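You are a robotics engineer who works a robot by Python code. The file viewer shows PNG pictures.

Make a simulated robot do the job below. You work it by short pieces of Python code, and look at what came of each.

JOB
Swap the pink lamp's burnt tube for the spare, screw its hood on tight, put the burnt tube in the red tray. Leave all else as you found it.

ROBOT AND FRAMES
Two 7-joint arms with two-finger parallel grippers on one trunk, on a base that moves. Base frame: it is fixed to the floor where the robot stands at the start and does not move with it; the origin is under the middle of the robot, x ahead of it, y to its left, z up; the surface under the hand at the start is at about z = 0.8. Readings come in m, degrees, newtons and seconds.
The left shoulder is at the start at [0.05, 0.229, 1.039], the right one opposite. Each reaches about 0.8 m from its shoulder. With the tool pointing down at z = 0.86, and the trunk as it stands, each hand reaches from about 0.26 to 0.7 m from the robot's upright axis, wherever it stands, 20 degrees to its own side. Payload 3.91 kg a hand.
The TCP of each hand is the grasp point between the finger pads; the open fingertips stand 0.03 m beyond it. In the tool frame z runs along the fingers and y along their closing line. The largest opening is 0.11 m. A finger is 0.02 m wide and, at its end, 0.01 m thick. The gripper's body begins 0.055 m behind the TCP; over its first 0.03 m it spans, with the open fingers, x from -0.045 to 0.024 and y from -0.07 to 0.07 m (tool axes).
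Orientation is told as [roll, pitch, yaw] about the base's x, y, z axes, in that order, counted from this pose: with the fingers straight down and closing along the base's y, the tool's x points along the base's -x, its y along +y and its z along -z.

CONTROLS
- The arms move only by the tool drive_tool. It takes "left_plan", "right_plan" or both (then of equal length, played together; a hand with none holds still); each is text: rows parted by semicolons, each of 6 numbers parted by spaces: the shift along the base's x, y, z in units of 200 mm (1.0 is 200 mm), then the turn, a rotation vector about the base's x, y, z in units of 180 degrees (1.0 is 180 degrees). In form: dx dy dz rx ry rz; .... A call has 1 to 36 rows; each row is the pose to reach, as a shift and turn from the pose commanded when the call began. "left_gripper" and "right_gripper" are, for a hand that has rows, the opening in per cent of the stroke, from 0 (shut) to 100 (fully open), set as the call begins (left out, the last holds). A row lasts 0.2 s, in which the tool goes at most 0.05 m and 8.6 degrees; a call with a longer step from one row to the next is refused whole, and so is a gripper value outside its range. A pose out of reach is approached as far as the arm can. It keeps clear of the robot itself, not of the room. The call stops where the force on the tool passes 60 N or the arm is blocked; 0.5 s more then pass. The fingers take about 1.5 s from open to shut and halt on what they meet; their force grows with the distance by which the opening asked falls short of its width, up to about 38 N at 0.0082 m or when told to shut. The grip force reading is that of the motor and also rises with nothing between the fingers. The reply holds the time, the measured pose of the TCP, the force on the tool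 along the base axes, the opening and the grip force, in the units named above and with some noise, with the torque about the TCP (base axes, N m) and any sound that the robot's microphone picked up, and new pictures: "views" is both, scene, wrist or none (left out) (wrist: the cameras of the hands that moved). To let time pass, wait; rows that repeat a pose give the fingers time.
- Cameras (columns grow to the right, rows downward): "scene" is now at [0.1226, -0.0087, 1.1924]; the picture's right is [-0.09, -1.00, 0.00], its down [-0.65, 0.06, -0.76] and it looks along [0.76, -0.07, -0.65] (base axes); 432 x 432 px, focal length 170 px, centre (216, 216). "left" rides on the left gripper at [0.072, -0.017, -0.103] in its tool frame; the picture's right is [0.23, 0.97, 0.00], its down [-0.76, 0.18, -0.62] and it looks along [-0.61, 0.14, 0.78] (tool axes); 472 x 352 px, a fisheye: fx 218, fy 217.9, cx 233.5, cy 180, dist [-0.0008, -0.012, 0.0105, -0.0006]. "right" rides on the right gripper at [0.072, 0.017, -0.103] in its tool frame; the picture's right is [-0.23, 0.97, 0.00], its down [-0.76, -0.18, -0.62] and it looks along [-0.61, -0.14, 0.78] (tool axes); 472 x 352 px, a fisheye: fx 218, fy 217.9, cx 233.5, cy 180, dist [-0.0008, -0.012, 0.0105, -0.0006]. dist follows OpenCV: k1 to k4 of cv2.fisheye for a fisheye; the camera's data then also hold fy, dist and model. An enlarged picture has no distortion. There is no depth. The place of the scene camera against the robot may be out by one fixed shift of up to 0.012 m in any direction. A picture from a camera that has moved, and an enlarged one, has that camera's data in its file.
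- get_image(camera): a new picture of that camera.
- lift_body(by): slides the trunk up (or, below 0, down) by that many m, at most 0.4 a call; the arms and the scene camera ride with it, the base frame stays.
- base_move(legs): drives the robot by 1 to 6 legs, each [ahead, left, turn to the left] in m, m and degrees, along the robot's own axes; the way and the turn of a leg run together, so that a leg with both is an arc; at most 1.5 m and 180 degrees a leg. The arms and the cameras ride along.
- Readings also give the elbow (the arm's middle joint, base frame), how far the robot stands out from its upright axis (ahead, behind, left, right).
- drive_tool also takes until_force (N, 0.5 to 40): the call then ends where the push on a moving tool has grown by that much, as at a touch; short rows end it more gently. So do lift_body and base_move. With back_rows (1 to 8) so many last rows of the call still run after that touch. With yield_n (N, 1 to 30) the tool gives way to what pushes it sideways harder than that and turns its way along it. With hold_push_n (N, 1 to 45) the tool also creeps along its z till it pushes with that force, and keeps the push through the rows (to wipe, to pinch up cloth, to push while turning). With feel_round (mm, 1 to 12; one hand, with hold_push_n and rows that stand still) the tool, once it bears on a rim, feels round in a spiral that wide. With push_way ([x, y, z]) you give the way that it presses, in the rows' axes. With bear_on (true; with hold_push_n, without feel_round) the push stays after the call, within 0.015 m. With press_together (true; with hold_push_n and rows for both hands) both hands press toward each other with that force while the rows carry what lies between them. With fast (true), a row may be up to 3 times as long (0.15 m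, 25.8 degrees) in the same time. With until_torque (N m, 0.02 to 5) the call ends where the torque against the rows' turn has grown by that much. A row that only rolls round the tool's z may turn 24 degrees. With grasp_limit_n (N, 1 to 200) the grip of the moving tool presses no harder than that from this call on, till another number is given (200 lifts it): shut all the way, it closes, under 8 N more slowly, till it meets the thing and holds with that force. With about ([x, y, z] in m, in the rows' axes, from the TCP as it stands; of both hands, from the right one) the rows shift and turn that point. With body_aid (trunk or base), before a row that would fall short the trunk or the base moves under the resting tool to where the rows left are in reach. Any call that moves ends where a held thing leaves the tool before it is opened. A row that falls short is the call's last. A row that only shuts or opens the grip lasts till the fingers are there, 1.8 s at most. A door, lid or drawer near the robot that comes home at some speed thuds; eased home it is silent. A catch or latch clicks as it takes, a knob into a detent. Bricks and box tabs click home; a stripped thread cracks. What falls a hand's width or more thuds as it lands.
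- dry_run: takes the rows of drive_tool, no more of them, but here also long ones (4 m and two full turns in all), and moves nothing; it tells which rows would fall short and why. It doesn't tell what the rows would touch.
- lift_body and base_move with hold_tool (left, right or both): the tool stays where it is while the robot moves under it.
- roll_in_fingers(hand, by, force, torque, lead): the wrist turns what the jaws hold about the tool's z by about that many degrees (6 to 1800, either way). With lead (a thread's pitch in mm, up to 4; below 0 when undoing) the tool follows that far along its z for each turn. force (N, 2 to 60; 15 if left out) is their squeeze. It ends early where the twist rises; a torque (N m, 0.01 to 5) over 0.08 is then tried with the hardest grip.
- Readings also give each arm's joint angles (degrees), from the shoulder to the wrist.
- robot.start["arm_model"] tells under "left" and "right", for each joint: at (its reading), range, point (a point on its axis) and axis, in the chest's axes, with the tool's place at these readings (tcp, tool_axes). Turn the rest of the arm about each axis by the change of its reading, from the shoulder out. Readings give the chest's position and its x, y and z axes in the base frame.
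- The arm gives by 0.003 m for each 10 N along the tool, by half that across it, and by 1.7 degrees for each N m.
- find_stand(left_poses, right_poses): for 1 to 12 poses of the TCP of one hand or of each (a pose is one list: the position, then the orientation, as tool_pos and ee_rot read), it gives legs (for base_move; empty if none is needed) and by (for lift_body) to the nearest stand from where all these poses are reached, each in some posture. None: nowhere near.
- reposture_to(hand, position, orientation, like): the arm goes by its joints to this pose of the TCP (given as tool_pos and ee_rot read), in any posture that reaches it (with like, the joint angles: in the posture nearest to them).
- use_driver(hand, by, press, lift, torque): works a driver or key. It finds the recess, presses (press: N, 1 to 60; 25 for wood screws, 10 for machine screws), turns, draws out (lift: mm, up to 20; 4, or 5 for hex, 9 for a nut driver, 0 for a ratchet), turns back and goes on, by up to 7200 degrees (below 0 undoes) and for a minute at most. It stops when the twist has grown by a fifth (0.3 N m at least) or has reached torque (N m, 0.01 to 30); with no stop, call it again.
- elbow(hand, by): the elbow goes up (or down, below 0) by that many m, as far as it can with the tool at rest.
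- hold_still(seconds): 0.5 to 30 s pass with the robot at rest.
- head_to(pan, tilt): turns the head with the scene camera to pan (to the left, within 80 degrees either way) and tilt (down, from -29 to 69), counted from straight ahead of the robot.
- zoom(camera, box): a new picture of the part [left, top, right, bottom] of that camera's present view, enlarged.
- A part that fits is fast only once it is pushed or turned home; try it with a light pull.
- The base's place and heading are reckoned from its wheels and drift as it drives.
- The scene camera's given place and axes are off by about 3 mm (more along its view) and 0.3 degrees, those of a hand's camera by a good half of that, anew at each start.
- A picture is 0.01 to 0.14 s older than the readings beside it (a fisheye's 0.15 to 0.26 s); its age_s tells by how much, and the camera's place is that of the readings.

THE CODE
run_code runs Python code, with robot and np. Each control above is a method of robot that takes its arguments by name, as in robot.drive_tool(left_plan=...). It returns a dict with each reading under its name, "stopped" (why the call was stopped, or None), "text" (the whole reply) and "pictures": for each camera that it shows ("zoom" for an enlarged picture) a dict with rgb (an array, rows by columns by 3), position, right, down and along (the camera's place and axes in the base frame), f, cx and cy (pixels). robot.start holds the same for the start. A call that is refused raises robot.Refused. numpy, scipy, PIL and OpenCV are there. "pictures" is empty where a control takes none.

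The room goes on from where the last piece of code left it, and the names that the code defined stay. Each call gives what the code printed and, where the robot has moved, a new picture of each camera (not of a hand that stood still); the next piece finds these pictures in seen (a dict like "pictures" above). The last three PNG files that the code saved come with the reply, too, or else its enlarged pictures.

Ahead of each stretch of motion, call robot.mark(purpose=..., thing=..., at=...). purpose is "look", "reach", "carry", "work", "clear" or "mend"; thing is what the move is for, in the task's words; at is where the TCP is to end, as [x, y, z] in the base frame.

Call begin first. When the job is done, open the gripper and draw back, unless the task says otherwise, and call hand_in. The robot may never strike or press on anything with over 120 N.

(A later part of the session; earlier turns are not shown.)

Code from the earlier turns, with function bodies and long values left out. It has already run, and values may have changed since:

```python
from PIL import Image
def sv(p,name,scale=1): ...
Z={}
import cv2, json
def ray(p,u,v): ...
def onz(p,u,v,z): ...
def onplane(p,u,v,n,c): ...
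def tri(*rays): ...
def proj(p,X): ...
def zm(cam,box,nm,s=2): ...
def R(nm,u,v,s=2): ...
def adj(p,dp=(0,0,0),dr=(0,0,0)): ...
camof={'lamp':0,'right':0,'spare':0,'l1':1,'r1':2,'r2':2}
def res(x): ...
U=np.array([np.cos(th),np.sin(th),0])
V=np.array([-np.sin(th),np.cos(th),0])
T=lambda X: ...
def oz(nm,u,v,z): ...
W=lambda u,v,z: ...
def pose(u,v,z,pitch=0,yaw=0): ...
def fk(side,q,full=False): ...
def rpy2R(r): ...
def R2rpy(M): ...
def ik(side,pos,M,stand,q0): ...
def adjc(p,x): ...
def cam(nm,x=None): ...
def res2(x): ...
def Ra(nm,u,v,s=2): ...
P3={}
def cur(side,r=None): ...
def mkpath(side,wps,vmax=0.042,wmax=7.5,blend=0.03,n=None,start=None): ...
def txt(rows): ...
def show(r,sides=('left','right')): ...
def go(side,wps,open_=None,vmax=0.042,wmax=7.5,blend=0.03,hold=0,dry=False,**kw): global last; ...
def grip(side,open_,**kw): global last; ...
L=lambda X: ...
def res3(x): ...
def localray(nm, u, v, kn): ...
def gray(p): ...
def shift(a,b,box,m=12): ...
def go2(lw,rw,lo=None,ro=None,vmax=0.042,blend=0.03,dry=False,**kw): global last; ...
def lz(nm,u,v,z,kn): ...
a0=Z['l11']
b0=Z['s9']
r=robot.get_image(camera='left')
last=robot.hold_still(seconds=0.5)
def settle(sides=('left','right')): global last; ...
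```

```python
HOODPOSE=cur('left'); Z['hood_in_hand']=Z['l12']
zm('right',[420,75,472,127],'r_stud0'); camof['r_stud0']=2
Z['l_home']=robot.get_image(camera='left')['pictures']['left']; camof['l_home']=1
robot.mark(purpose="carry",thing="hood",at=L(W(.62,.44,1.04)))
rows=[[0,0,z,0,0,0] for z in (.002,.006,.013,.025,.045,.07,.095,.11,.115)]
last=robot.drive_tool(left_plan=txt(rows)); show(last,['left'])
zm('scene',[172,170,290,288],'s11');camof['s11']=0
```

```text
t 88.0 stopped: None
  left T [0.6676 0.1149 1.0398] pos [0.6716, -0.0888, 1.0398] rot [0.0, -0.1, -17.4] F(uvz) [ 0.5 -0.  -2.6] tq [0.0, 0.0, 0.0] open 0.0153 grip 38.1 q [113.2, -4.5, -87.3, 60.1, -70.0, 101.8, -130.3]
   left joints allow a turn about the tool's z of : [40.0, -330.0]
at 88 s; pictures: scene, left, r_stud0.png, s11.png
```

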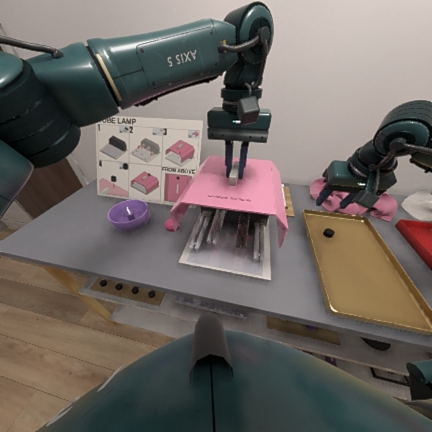

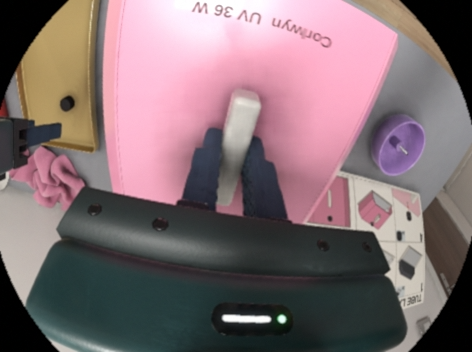

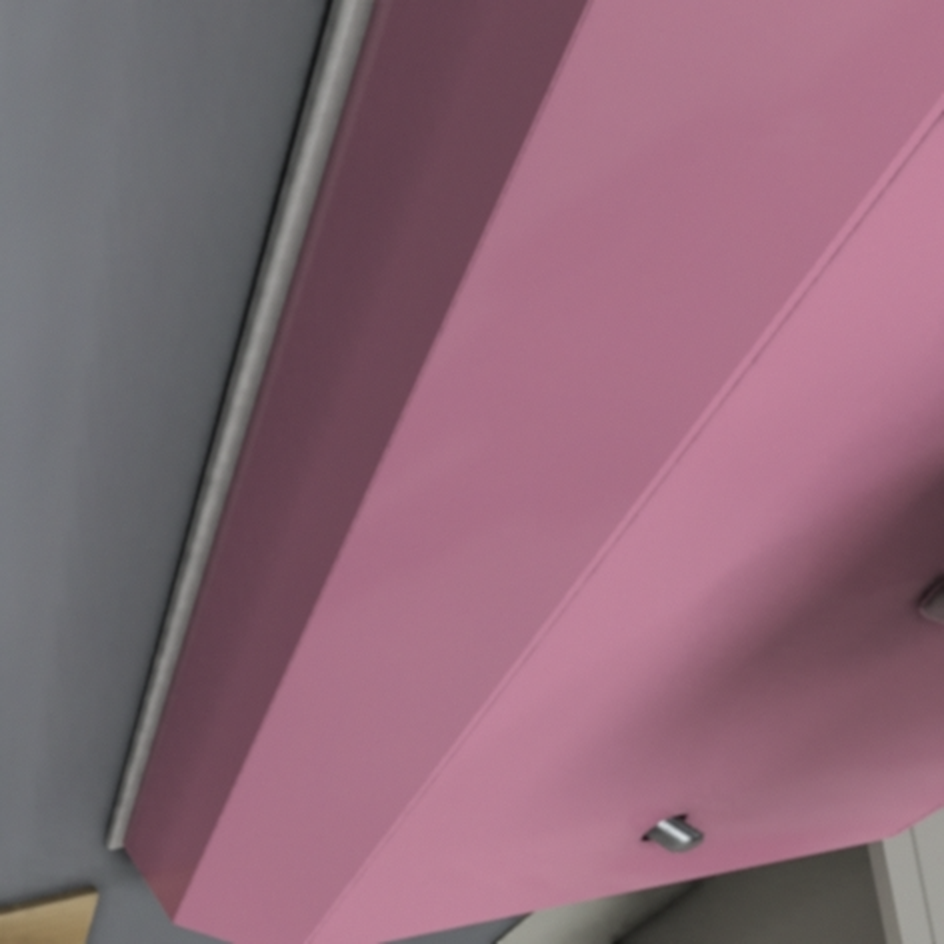

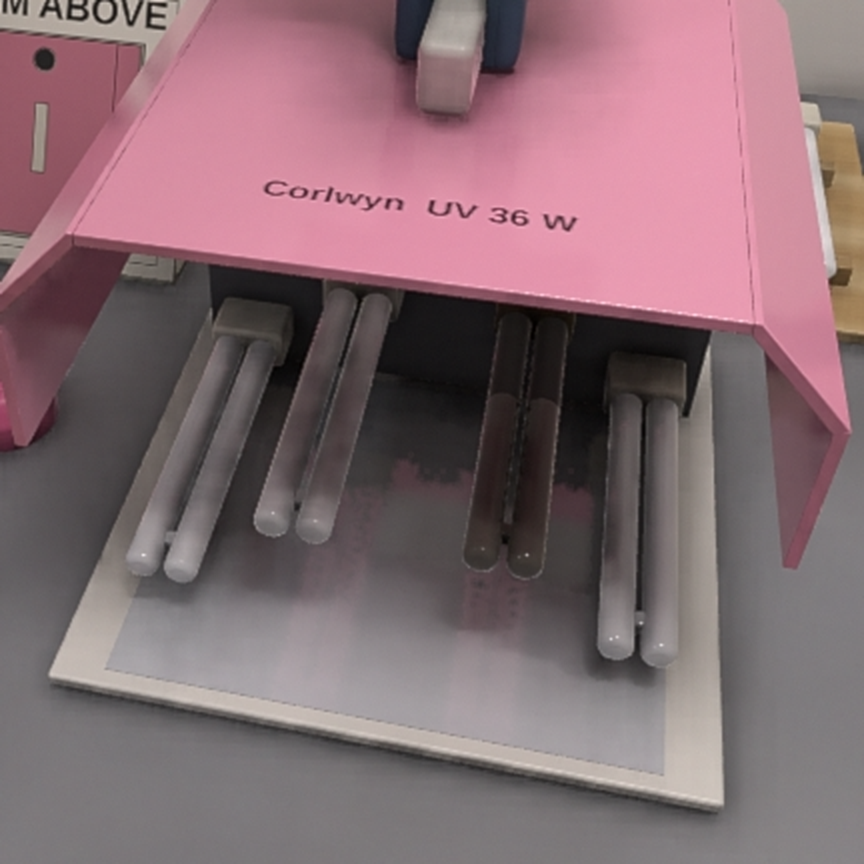

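```python
HOODUP=cur('left')
robot.mark(purpose="carry",thing="hood",at=L(W(.64,.38,1.04)))
HOODSHIFT=W(.64,.38,1.04)-HOODUP[0]
go('left',[(W(.64,.38,1.04),None)])
zm('scene',[172,180,280,288],'s12');zm('scene',[222,192,278,248],'s13');zm('right',[365,15,472,122],'r10');camof.update(s12=0,s13=0,r10=2)
```

```text
t 90.0 stopped: None
  left T [0.6403 0.3791 1.0384] pos [0.7241, 0.1715, 1.0384] rot [-0.1, -0.1, -17.4] F(uvz) [ 0.1 -0.4 -3.7] tq [-0.01, 0.02, -0.01] open 0.0153 grip 38.1 q [112.4, 32.5, -90.2, 76.5, -73.9, 105.6, -151.3]
   left joints allow a turn about the tool's z of : [20.0, -340.0]
at 90 s; pictures: scene, left, s12.png, s13.png, r10.png
```

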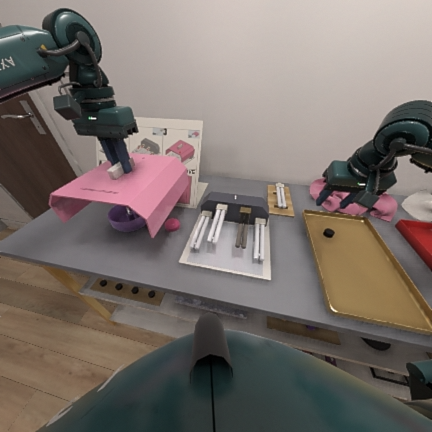

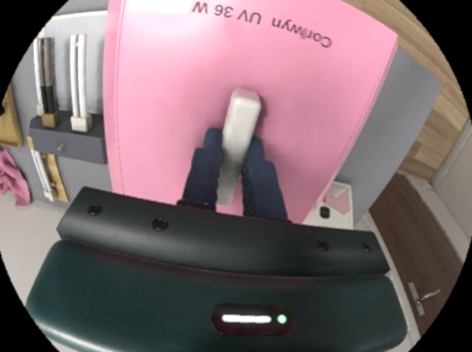

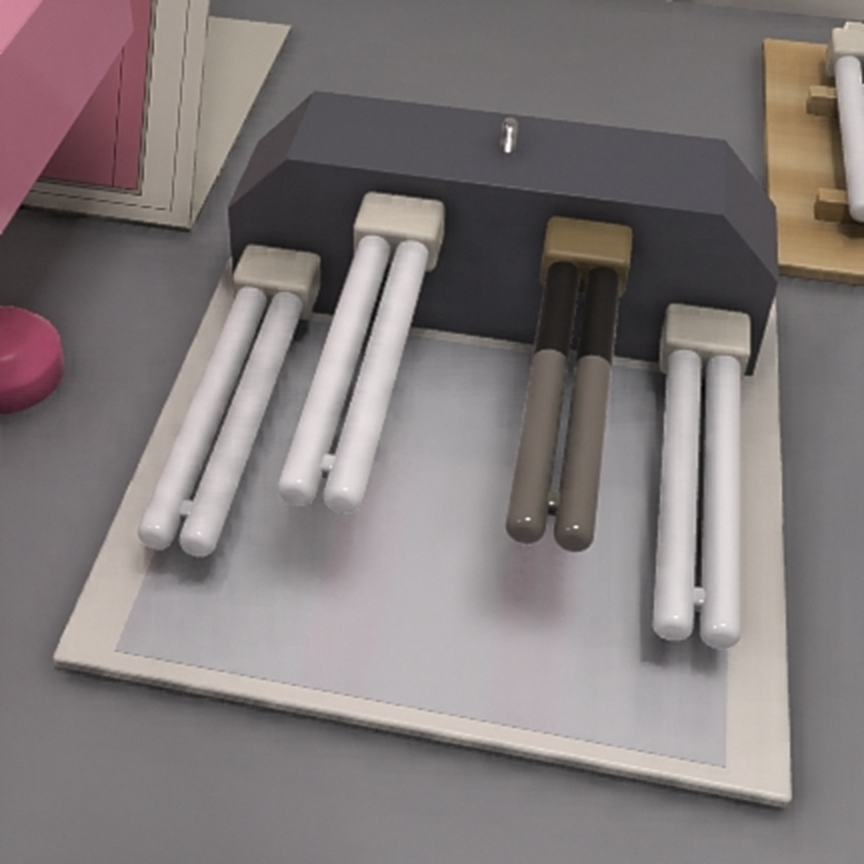

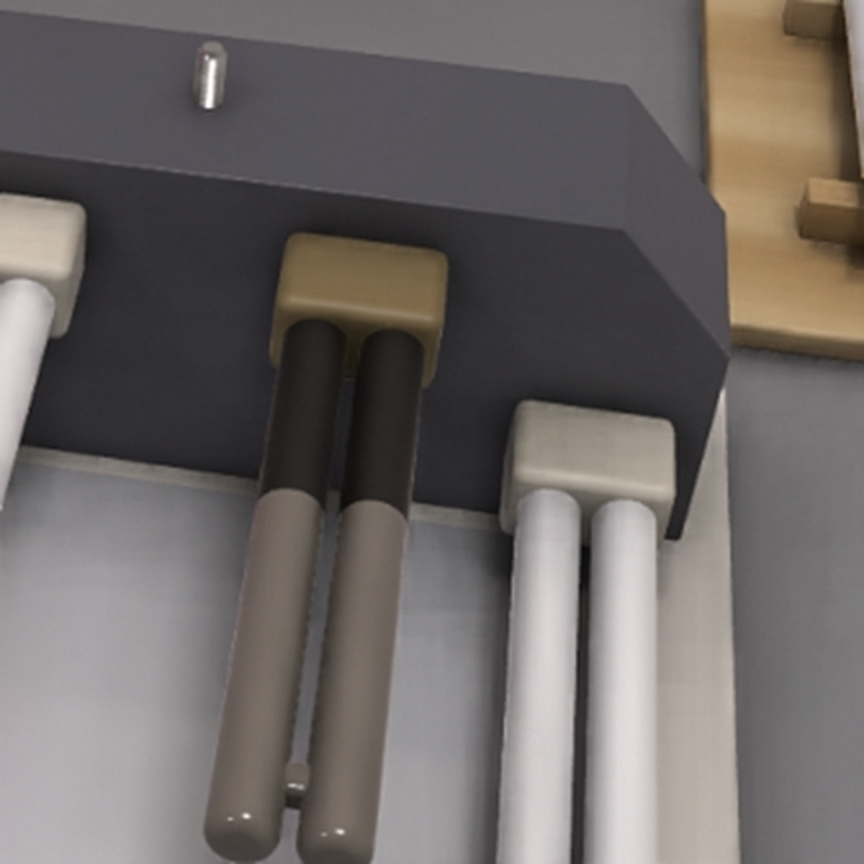

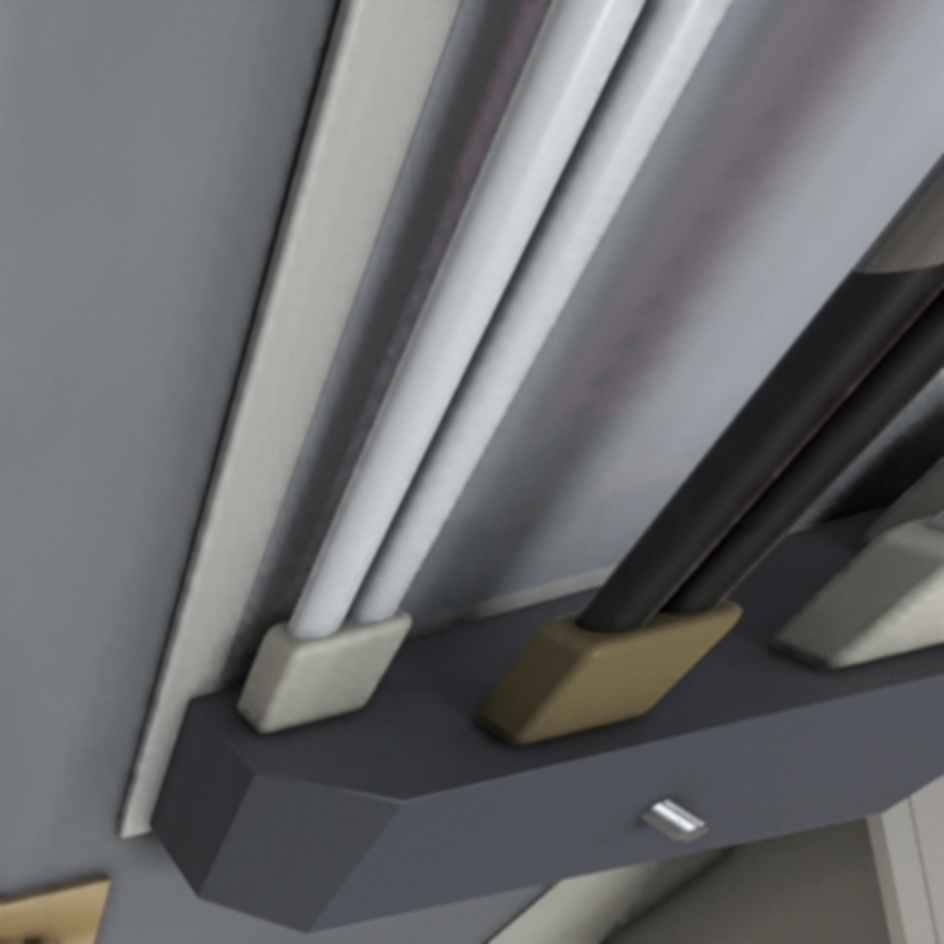

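```python
p4={'blk FR top':[('s13',624,230),('r10',402,800)],'blk BR top':[('s13',627,85),('r10',308,930)],'blk FR sh':[('s13',730,355),('r10',255,773)],'blk BR sh':[('s13',725,211),('r10',198,896)],'blk FR bot':[('s13',681,539),('r10',190,700)],
'blk BL top':[('s12',315,92),('r10',884,811)],'stud top':[('s13',212,48),('r10',693,831)],
'cap BR':[('s13',449,250),('r10',516,746)],'cap BL':[('s13',287,232),('r10',645,713)],'cap FL':[('s13',273,304),('r10',746,607)],'cap FR':[('s13',446,325),('r10',600,647)],'cap FRb':[('s13',433,388),('r10',547,620)],
'n cap BL':[('s13',516,400),('r10',366,706)],'n cap FL':[('s13',506,474),('r10',414,618)]}
for k,l in p4.items():
    x,e=tri(*[Ra(*a) for a in l]); P3[k]=x; print(k,T(x),np.round(np.array(e)*1000,1))
zm('scene',[262,176,300,214],'s14');camof['s14']=0
zm('right',[275,100,345,180],'r11');camof['r11']=2
```

```text
blk FR top [0.7308 0.0293 0.8853] [0.5 0.5]
blk BR top [0.7791 0.0295 0.8863] [0.7 0.7]
blk FR sh [0.7314 0.0038 0.8573] [0.6 0.6]
blk BR sh [0.7796 0.0041 0.8573] [0.6 0.6]
blk FR bot [0.7311 0.0044 0.8072] [0.1 0.1]
blk BL top [0.7798 0.198  0.8866] [0.4 0.4]
stud top [0.7559 0.1137 0.8988] [1. 1.]
cap BR [0.729  0.0616 0.8768] [0.3 0.3]
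cap BL [0.7294 0.0935 0.8757] [0.4 0.4]
cap FL [0.7074 0.0938 0.8747] [0.5 0.5]
cap FR [0.7058 0.0608 0.8769] [0. 0.]
cap FRb [0.7061 0.0612 0.8603] [0.3 0.3]
n cap BL [0.7293 0.0434 0.8406] [0.1 0.1]
n cap FL [0.708  0.0442 0.8388] [0.4 0.4]
at 90 s; pictures: s14.png, r11.png
```

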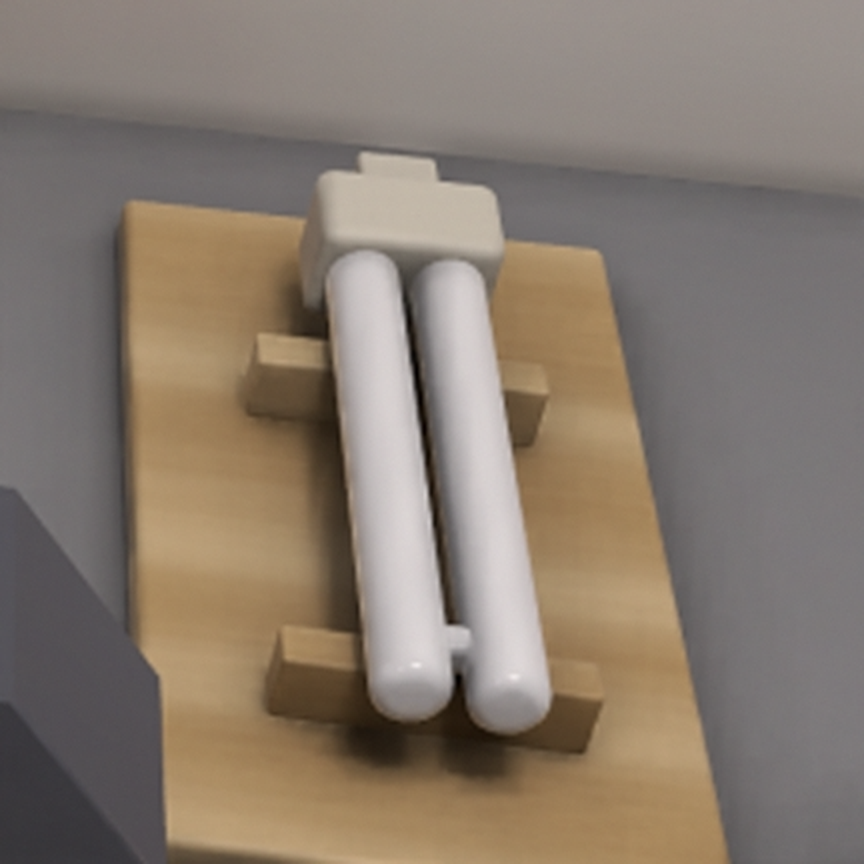

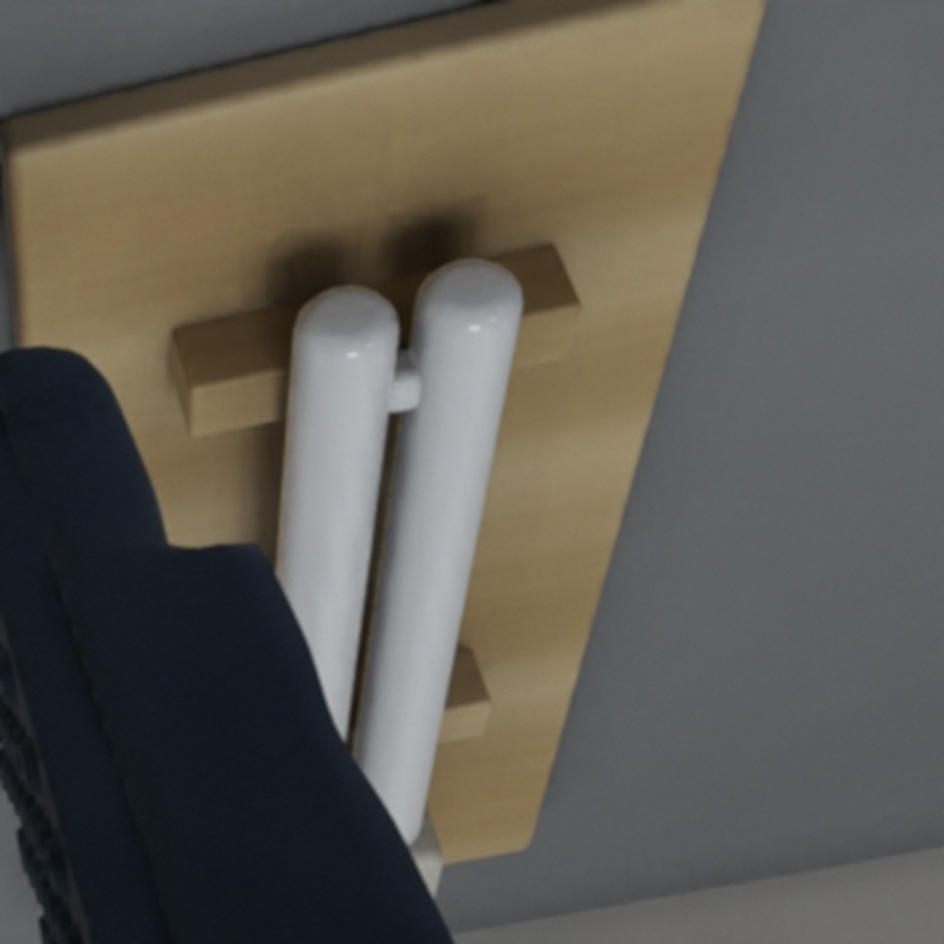

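```python
ORI=[0,-22,-17.3]
go('right',[(W(.9555,-.048,.89),ORI),(W(.9555,-.048,.8415),ORI)],dry=True)
go('right',[(W(.79,-.467,.89),ORI),(W(.79,-.467,.835),ORI)],dry=True)
go('right',[(W(.7065,.0775,.935),ORI),(W(.7065,.0775,.8873),ORI),(W(.67,.0775,.8873),ORI)],dry=True)
robot.mark(purpose="reach",thing="burnt tube",at=L(W(.7065,.0775,.8873)))
go('right',[(W(.705,.0775,.93),ORI)],open_=0.052)
settle(['right'])
zm('right',[150,20,310,190],'r12');zm('scene',[205,170,285,250],'s15');zm('left',[15,60,105,150],'l13');camof.update(r12=2,s15=0,l13=1)
```

```text
9 every row is in reach
11 right hand would fall short: row 9, 10, 11 (row 9: joint 7 at its end (1 is at the shoulder); short by 0.028 m and 0.0 degrees; another posture of the arm reaches the last pose; with body_aid the robot looks for a place from which the rows are in reach)
9 every row is in reach
t 91.8 stopped: None
  right T [0.7042 0.0783 0.9305] pos [0.6956, -0.1346, 0.9305] rot [-0.1, -21.9, -17.7] F(uvz) [-0.3 -0.8 -0.2] tq [-0.01, -0.02, 0.03] open 0.052 grip 0.1 q [93.7, 32.9, -81.9, 106.6, -106.3, 99.0, -91.4]
   right joints allow a turn about the tool's z of : [270.0, -80.0]
t 92.3 stopped: None
  right T [0.7043 0.0782 0.9305] pos [0.6957, -0.1348, 0.9305] rot [0.1, -22.0, -17.6] F(uvz) [-0.4 -0.1 -0.2] tq [0.01, -0.02, -0.01] open 0.052 grip 0.1 q [93.6, 33.0, -81.8, 106.7, -106.4, 98.8, -91.4]
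   left_mean force : [0.32, -0.04, -2.75]
   right_mean force : [0.05, 0.27, 0.11]
at 92 s; pictures: scene, right, r12.png, s15.png, l13.png
```

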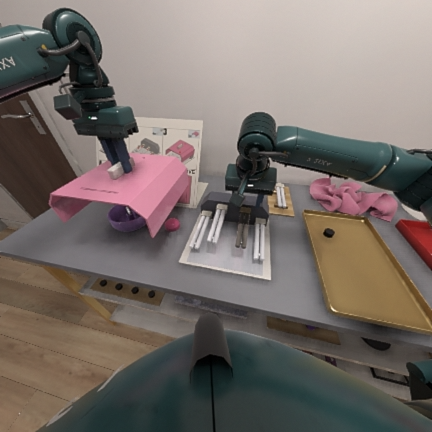

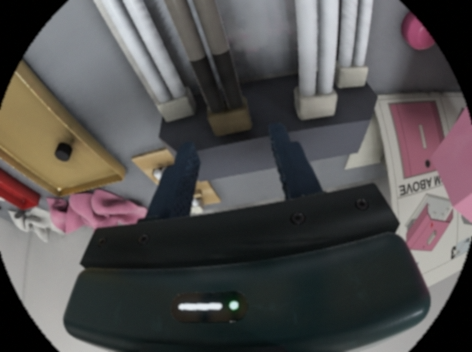

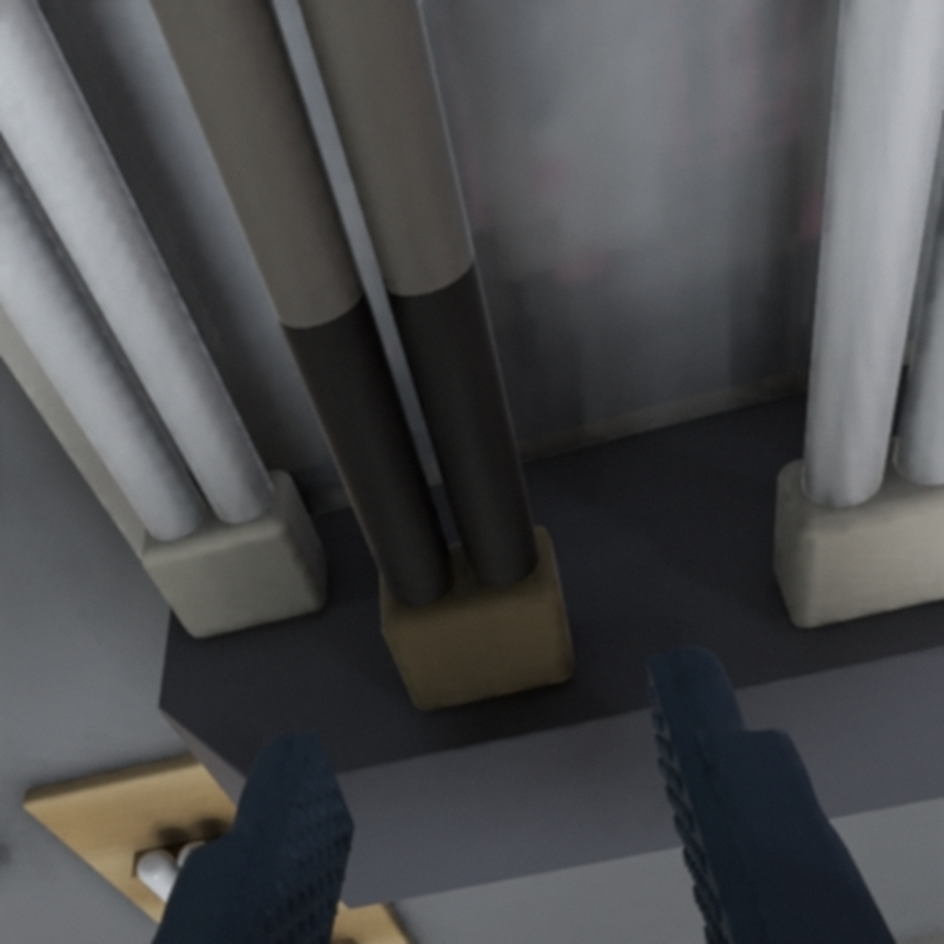

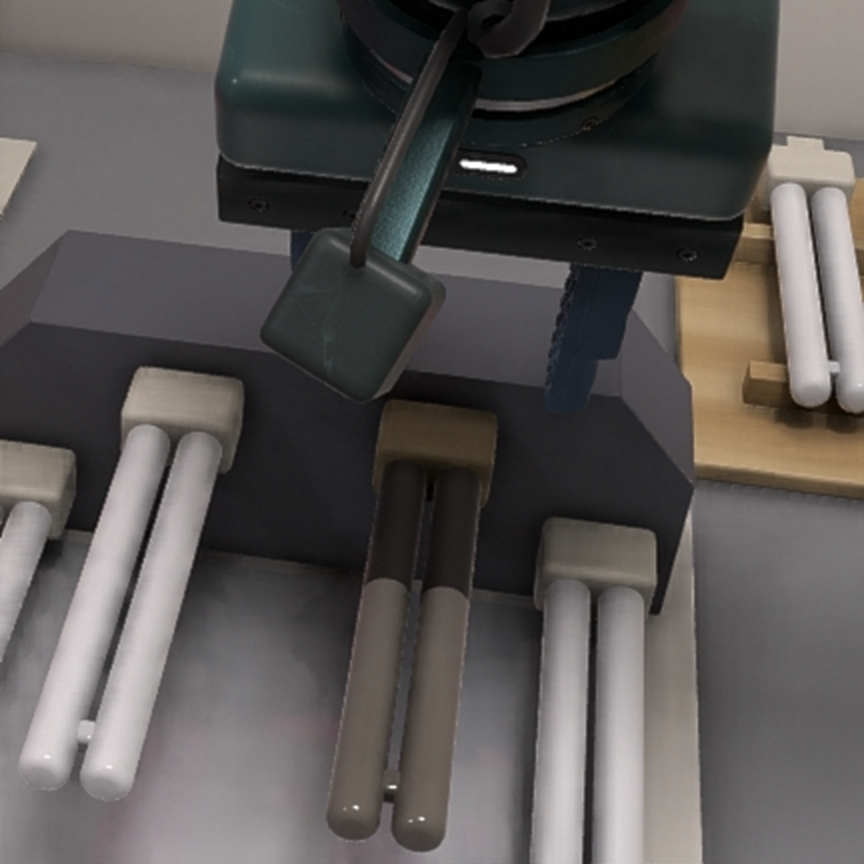

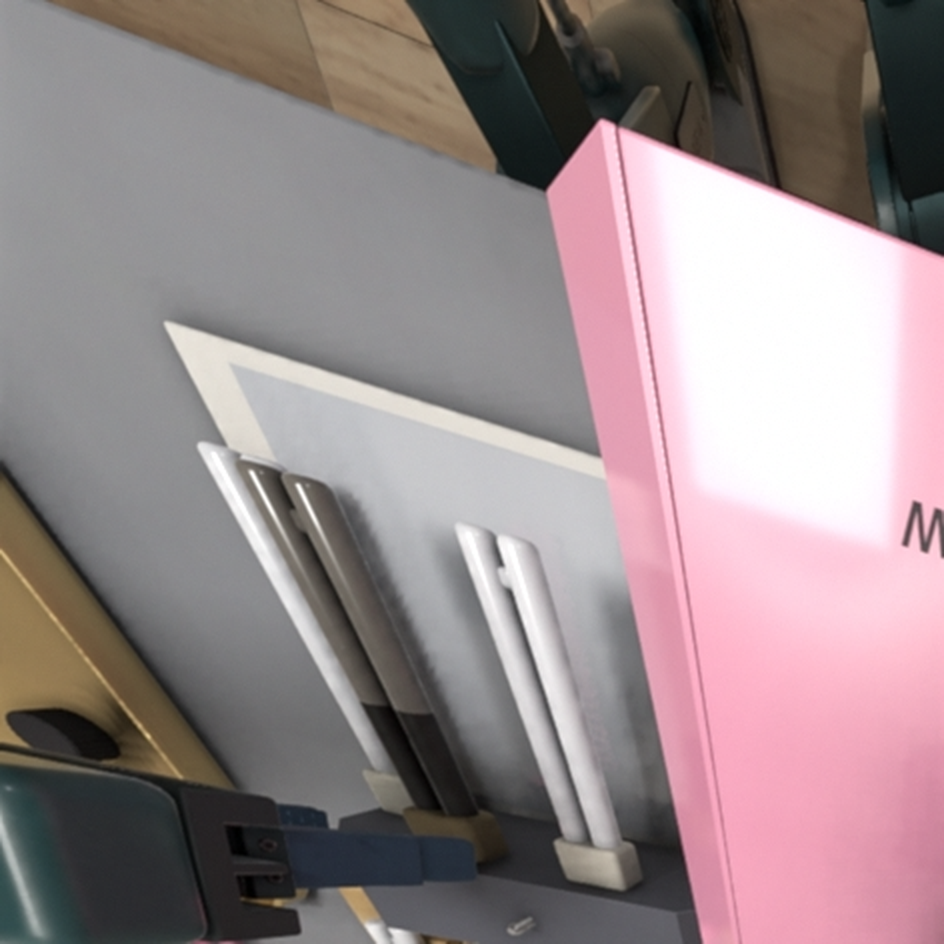

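```python
pR,MR=cur('right')
KN4=[k+(pR,MR,0.052) for k in [('r12',317,729,1,-1),('r12',353,826,-1,-1),('r12',648,660,1,1),('s15',549,408,1,-1),('l13',473,840,1,1),('l13',476,876,-1,1)]]
for nm in('s15','r12','l13'): print([(sx,sg,np.round(proj(cam(nm),pR+MR@np.array([sx*.0094,sg*0.0265,0.03]))*2)) for sg in(-1,1) for sx in (1,-1)])
def boxl(lo,hi):
    import itertools
    c=[np.array(x) for x in itertools.product(*zip(lo,hi))]
    return [(a,b) for i,a in enumerate(c) for b in c[i+1:] if (a!=b).sum()==1]
# tube frame: origin at the middle of the cap's back face, x toward the socket
TUBE=boxl([-.024,-.01625,-.0102],[0,.01625,.0102])+boxl([0,-.0075,-.008],[.015,.0075,.008])+[(np.array([-.024,y,0]),np.array([-.145,y,0])) for y in(-.0137,-.0075,-.0013,.0013,.0075,.0137)]
UVW=np.c_[U,V,[0,0,1]]
def overlay(p,items,name,s=2,gain=1.0):
    im=cv2.resize(np.clip(np.asarray(p['rgb'])*gain,0,255).astype(np.uint8),None,fx=s,fy=s,interpolation=cv2.INTER_CUBIC)
    for (o,M,lines,col) in items:
        for a,b in lines:
            ps=[o+M@(a+(b-a)*t) for t in np.linspace(0,1,8)]
            q=np.array([proj(p,x)*s for x in ps if (x-p['position'])@p['along']>.01])
            if len(q)>1: cv2.polylines(im,[np.round(q*8).astype(np.int32)],False,col,1,cv2.LINE_AA,3)
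    Image.fromarray(im).save(name)
for k,l in {'cap BR':[('r12',419,713)],'cap BL':[('r12',574,678)],'cap FR':[('r12',381,632)],'blk FR sh':[('r12',160,707)],'blk BR top':[('r12',349,908)]}.items():
    x,e=tri(*[Ra(*a) for a in p4[k]+l]); print(k,T(x),np.round(np.array(e)*1000,1),T(tri(Ra(*p4[k][1]),Ra(*l[0]))[0]))
SOCK=W(.7305,.0775,.868)
for nm in('r12','s15','r10'): overlay(cam(nm),[(SOCK,UVW,TUBE,(0,255,0))],'o_'+nm+'.png',gain=1.4)
```

```text
[(1, -1, array([542., 402.])), (-1, -1, array([549., 342.])), (1, 1, array([342., 376.])), (-1, 1, array([352., 318.]))]
[(1, -1, array([326., 736.])), (-1, -1, array([362., 829.])), (1, 1, array([650., 667.])), (-1, 1, array([664., 769.]))]
[(1, -1, array([324., 811.])), (-1, -1, array([331., 851.])), (1, 1, array([450., 838.])), (-1, 1, array([453., 876.]))]
cap BR [0.7293 0.0617 0.8769] [0.  0.7 0.7] [0.7293 0.0617 0.8769]
cap BL [0.7294 0.093  0.8764] [0.6 0.8 1. ] [0.7291 0.0924 0.8768]
cap FR [0.7065 0.0612 0.877 ] [0.6 0.7 1.2] [0.7067 0.0614 0.8772]
blk FR sh [0.7317 0.0039 0.8574] [0.4 0.9 0.5] [0.7316 0.0038 0.8572]
blk BR top [0.779  0.0293 0.887 ] [0.4 1.2 1. ] [0.7788 0.0291 0.887 ]
at 92 s; pictures: o_r12.png, o_s15.png, o_r10.png
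```

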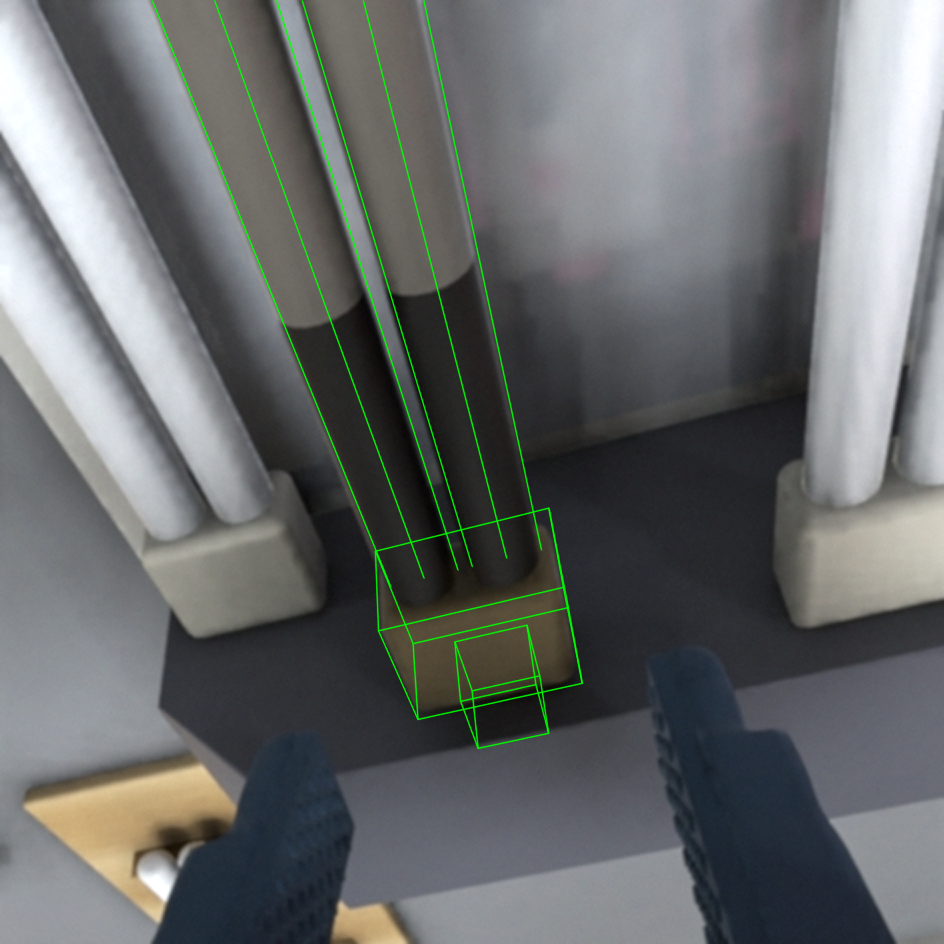

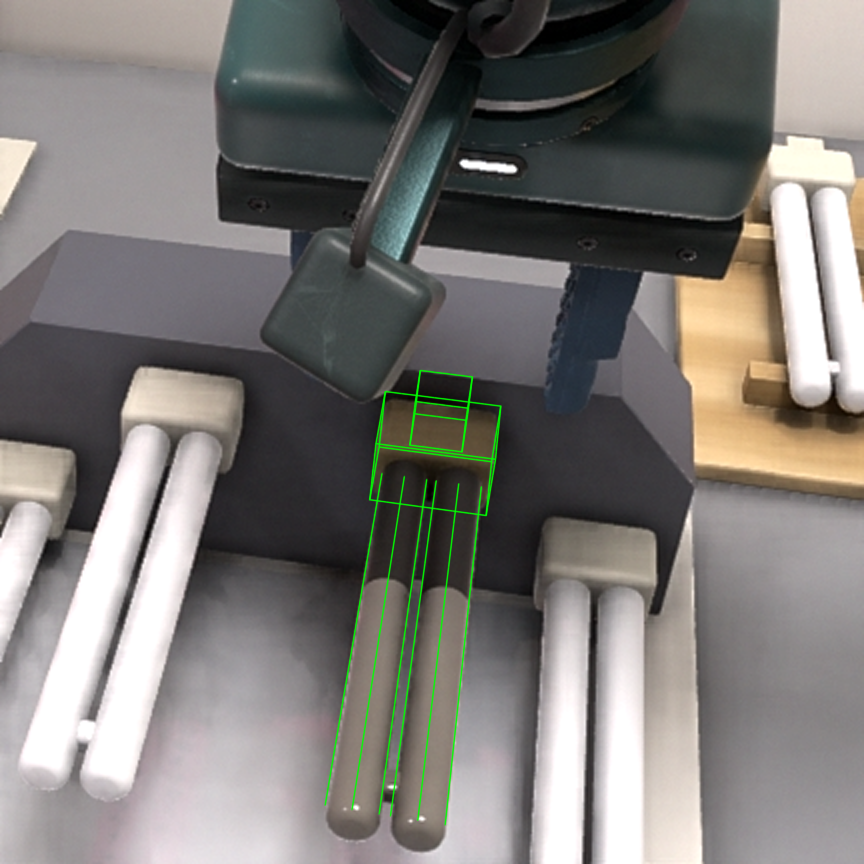

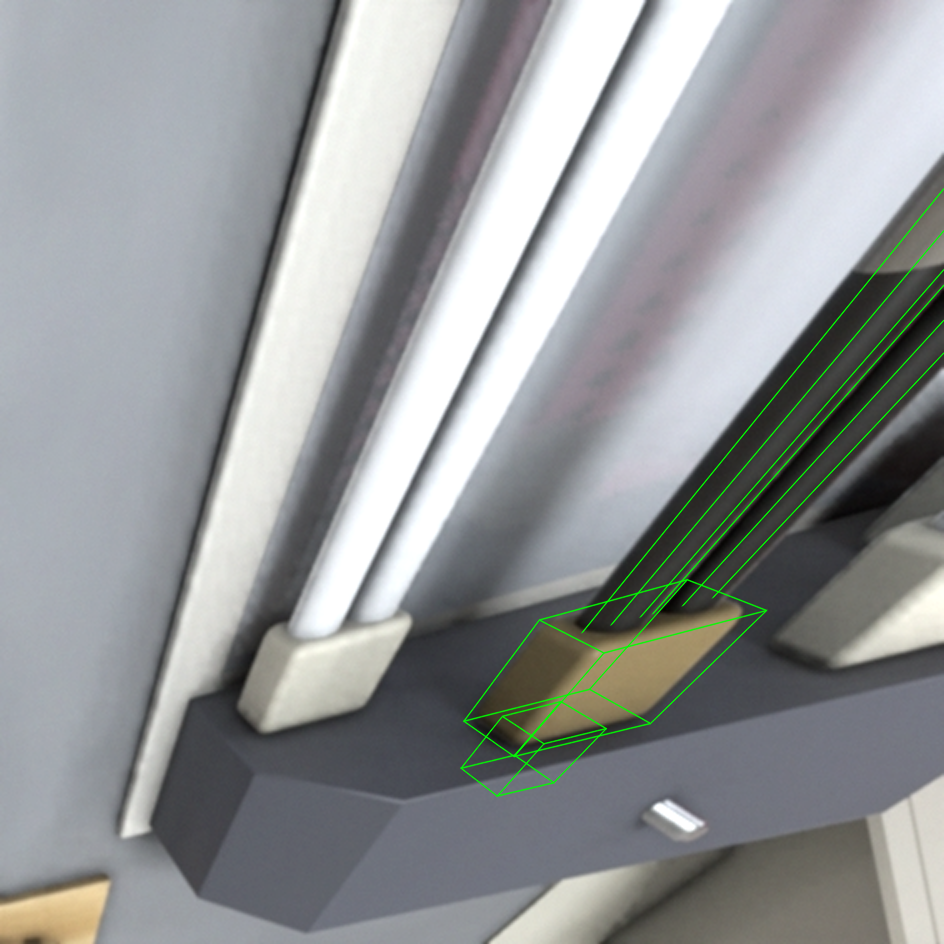

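```python
robot.mark(purpose="reach",thing="burnt tube",at=L(W(.7062,.0781,.888)))
go('right',[(W(.7062,.0781,.888),[0.05,-22,-17.4])],vmax=0.018,open_=0.046)
settle(['right'])
RB=[165,70,305,200]
zm('right',RB,'r13');zm('left',[30,100,80,150],'l14');zm('scene',[172,180,280,288],'s16');camof.update(r13=2,s16=0,l14=1)
```

```text
t 93.4 stopped: None
  right T [0.7085 0.0779 0.887 ] pos [0.6996, -0.1363, 0.887] rot [0.0, -21.7, -16.9] F(uvz) [ 0.1 -0.4 -0.5] tq [-0.03, -0.02, 0.02] open 0.0461 grip 0.1 q [89.5, 33.8, -84.8, 107.4, -110.8, 94.8, -91.1]
   right joints allow a turn about the tool's z of : [270.0, -80.0]
t 93.9 stopped: None
  right T [0.7078 0.0773 0.8884] pos [0.6988, -0.1367, 0.8884] rot [0.0, -21.8, -16.9] F(uvz) [-0.2 -1.   0.1] tq [-0.01, 0.03, -0.05] open 0.0461 grip 0.2 q [89.5, 33.8, -84.7, 107.4, -110.8, 94.8, -91.1]
   left_mean force : [0.21, -0.61, -2.75]
   right_mean force : [-0.12, 0.15, -0.12]
at 94 s; pictures: scene, right, r13.png, l14.png, s16.png
```

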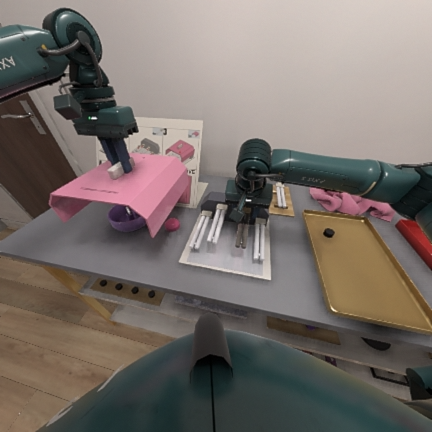

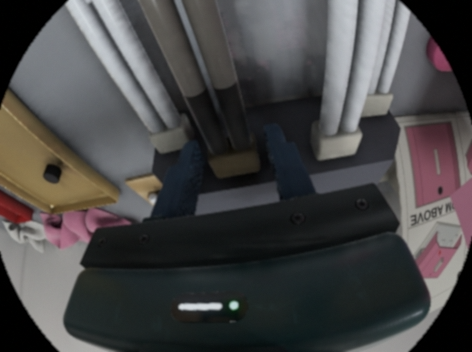

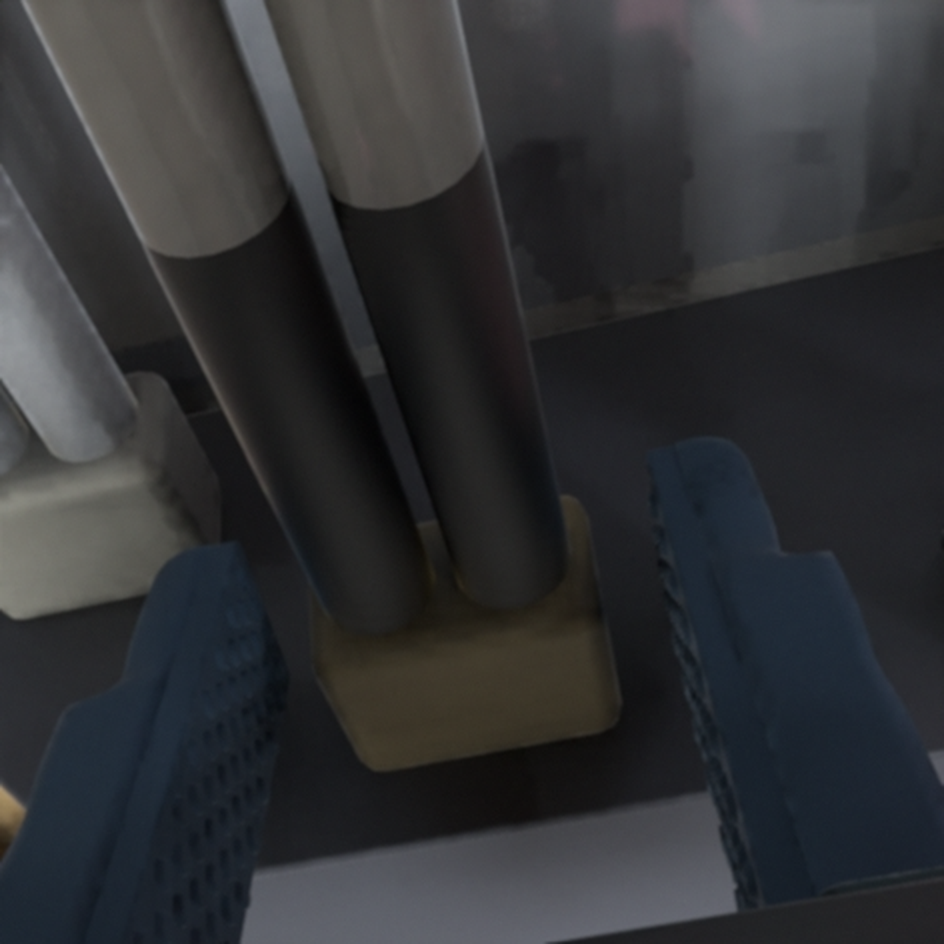

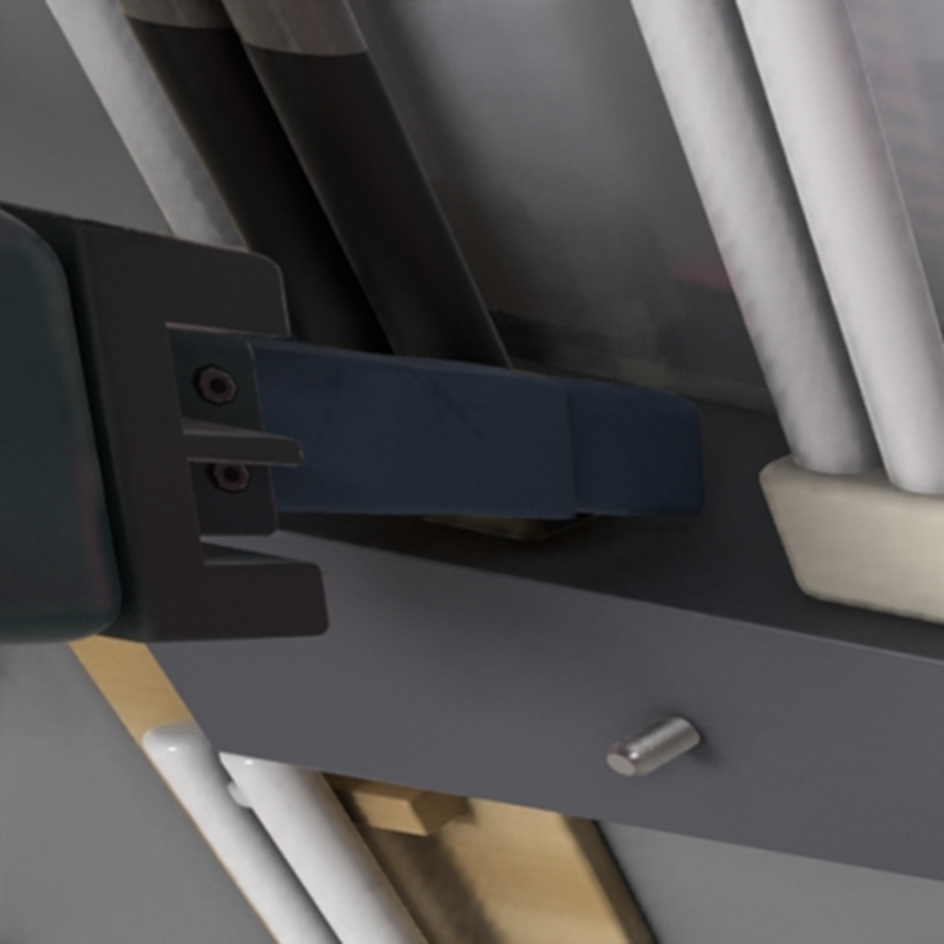

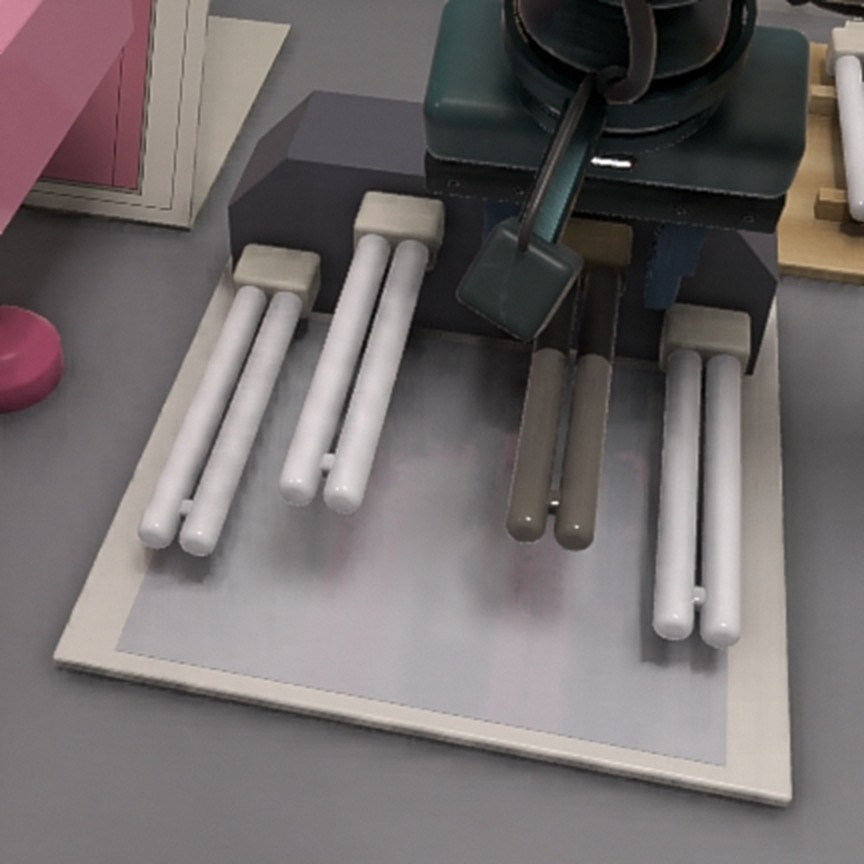

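```python
def lampshift(ref='s12'):
    p=zm('scene',[172,180,280,288],'s_now'); camof['s_now']=0
    a=shift(Z[ref],p,[35,620,130,690],17); b=shift(Z[ref],p,[700,730,820,825],20); c=shift(Z[ref],p,[150,170,225,240])
    out=[]
    for (u,v),s_ in (((55,660),a),((789,800),b)):
        out.append(T(oz('s_now',u+s_[0],v+s_[1],.806)-oz('s_now',u,v,.806))*1000)
    print('lamp corners moved mm (u,v):',np.round(out[0][:2],1),np.round(out[1][:2],1),'match',round(a[2],2),round(b[2],2),'card px',np.round(c,2))
    return out
grip('right',0)
settle(['right'])
TUBEPOSE=cur('right'); zm('right',RB,'burnt_seated'); camof['burnt_seated']=2
Z['burnt_full']=robot.get_image(camera='right')['pictures']['right']; camof['burnt_full']=2
lampshift()
robot.mark(purpose="work",thing="burnt tube",at=L(TUBEPOSE[0]-U*.03))
last=robot.drive_tool(right_plan=txt([np.r_[-U*d,0,0,0] for d in(.001,.0025,.004,.005)]),until_force=25); show(last,['right'])
lampshift(); zm('left',[30,100,80,150],'l15')
```

```text
t 94.7 stopped: None
  right T [0.708  0.0774 0.8884] pos [0.699, -0.1366, 0.8884] rot [0.0, -21.8, -16.9] F(uvz) [-0.9 -1.  -0.2] tq [0.0, -0.01, 0.01] open 0.0305 grip 37.9 q [89.5, 33.7, -84.7, 107.3, -110.8, 94.8, -91.1]
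   left_mean force : [-0.1, 0.19, -2.8]
   right_mean force : [0.17, 0.12, 0.17]
   right joints allow a turn about the tool's z of : [270.0, -80.0]
t 95.2 stopped: None
  right T [0.708  0.0774 0.8884] pos [0.699, -0.1366, 0.8884] rot [0.0, -21.8, -16.9] F(uvz) [-0.5  0.7  0.3] tq [0.01, -0.02, -0.02] open 0.0305 grip 37.6 q [89.5, 33.7, -84.7, 107.3, -110.8, 94.8, -91.1]
   left_mean force : [0.19, 0.17, -3.0]
   right_mean force : [0.05, -0.27, 0.42]
lamp corners moved mm (u,v): [ 0.2 -0. ] [ 0.2 -0.1] match 1.0 1.0 card px [-0.08 -0.57  0.98]
t 96.4 stopped: None
  right T [0.7039 0.0781 0.888 ] pos [0.6953, -0.1348, 0.888] rot [-0.2, -21.9, -17.0] F(uvz) [ 0.1 -1.6  0.6] tq [-0.02, -0.05, -0.05] open 0.0305 grip 37.4 q [89.5, 33.6, -84.8, 108.2, -110.9, 95.2, -90.2]
   right joints allow a turn about the tool's z of : [270.0, -80.0]
   heard : pop
lamp corners moved mm (u,v): [0.3 0.1] [ 0.3 -0.1] match 0.99 0.99 card px [-0.15 -0.67  0.97]
at 96 s; pictures: scene, right, burnt_seated.png, s_now.png, l15.png
```

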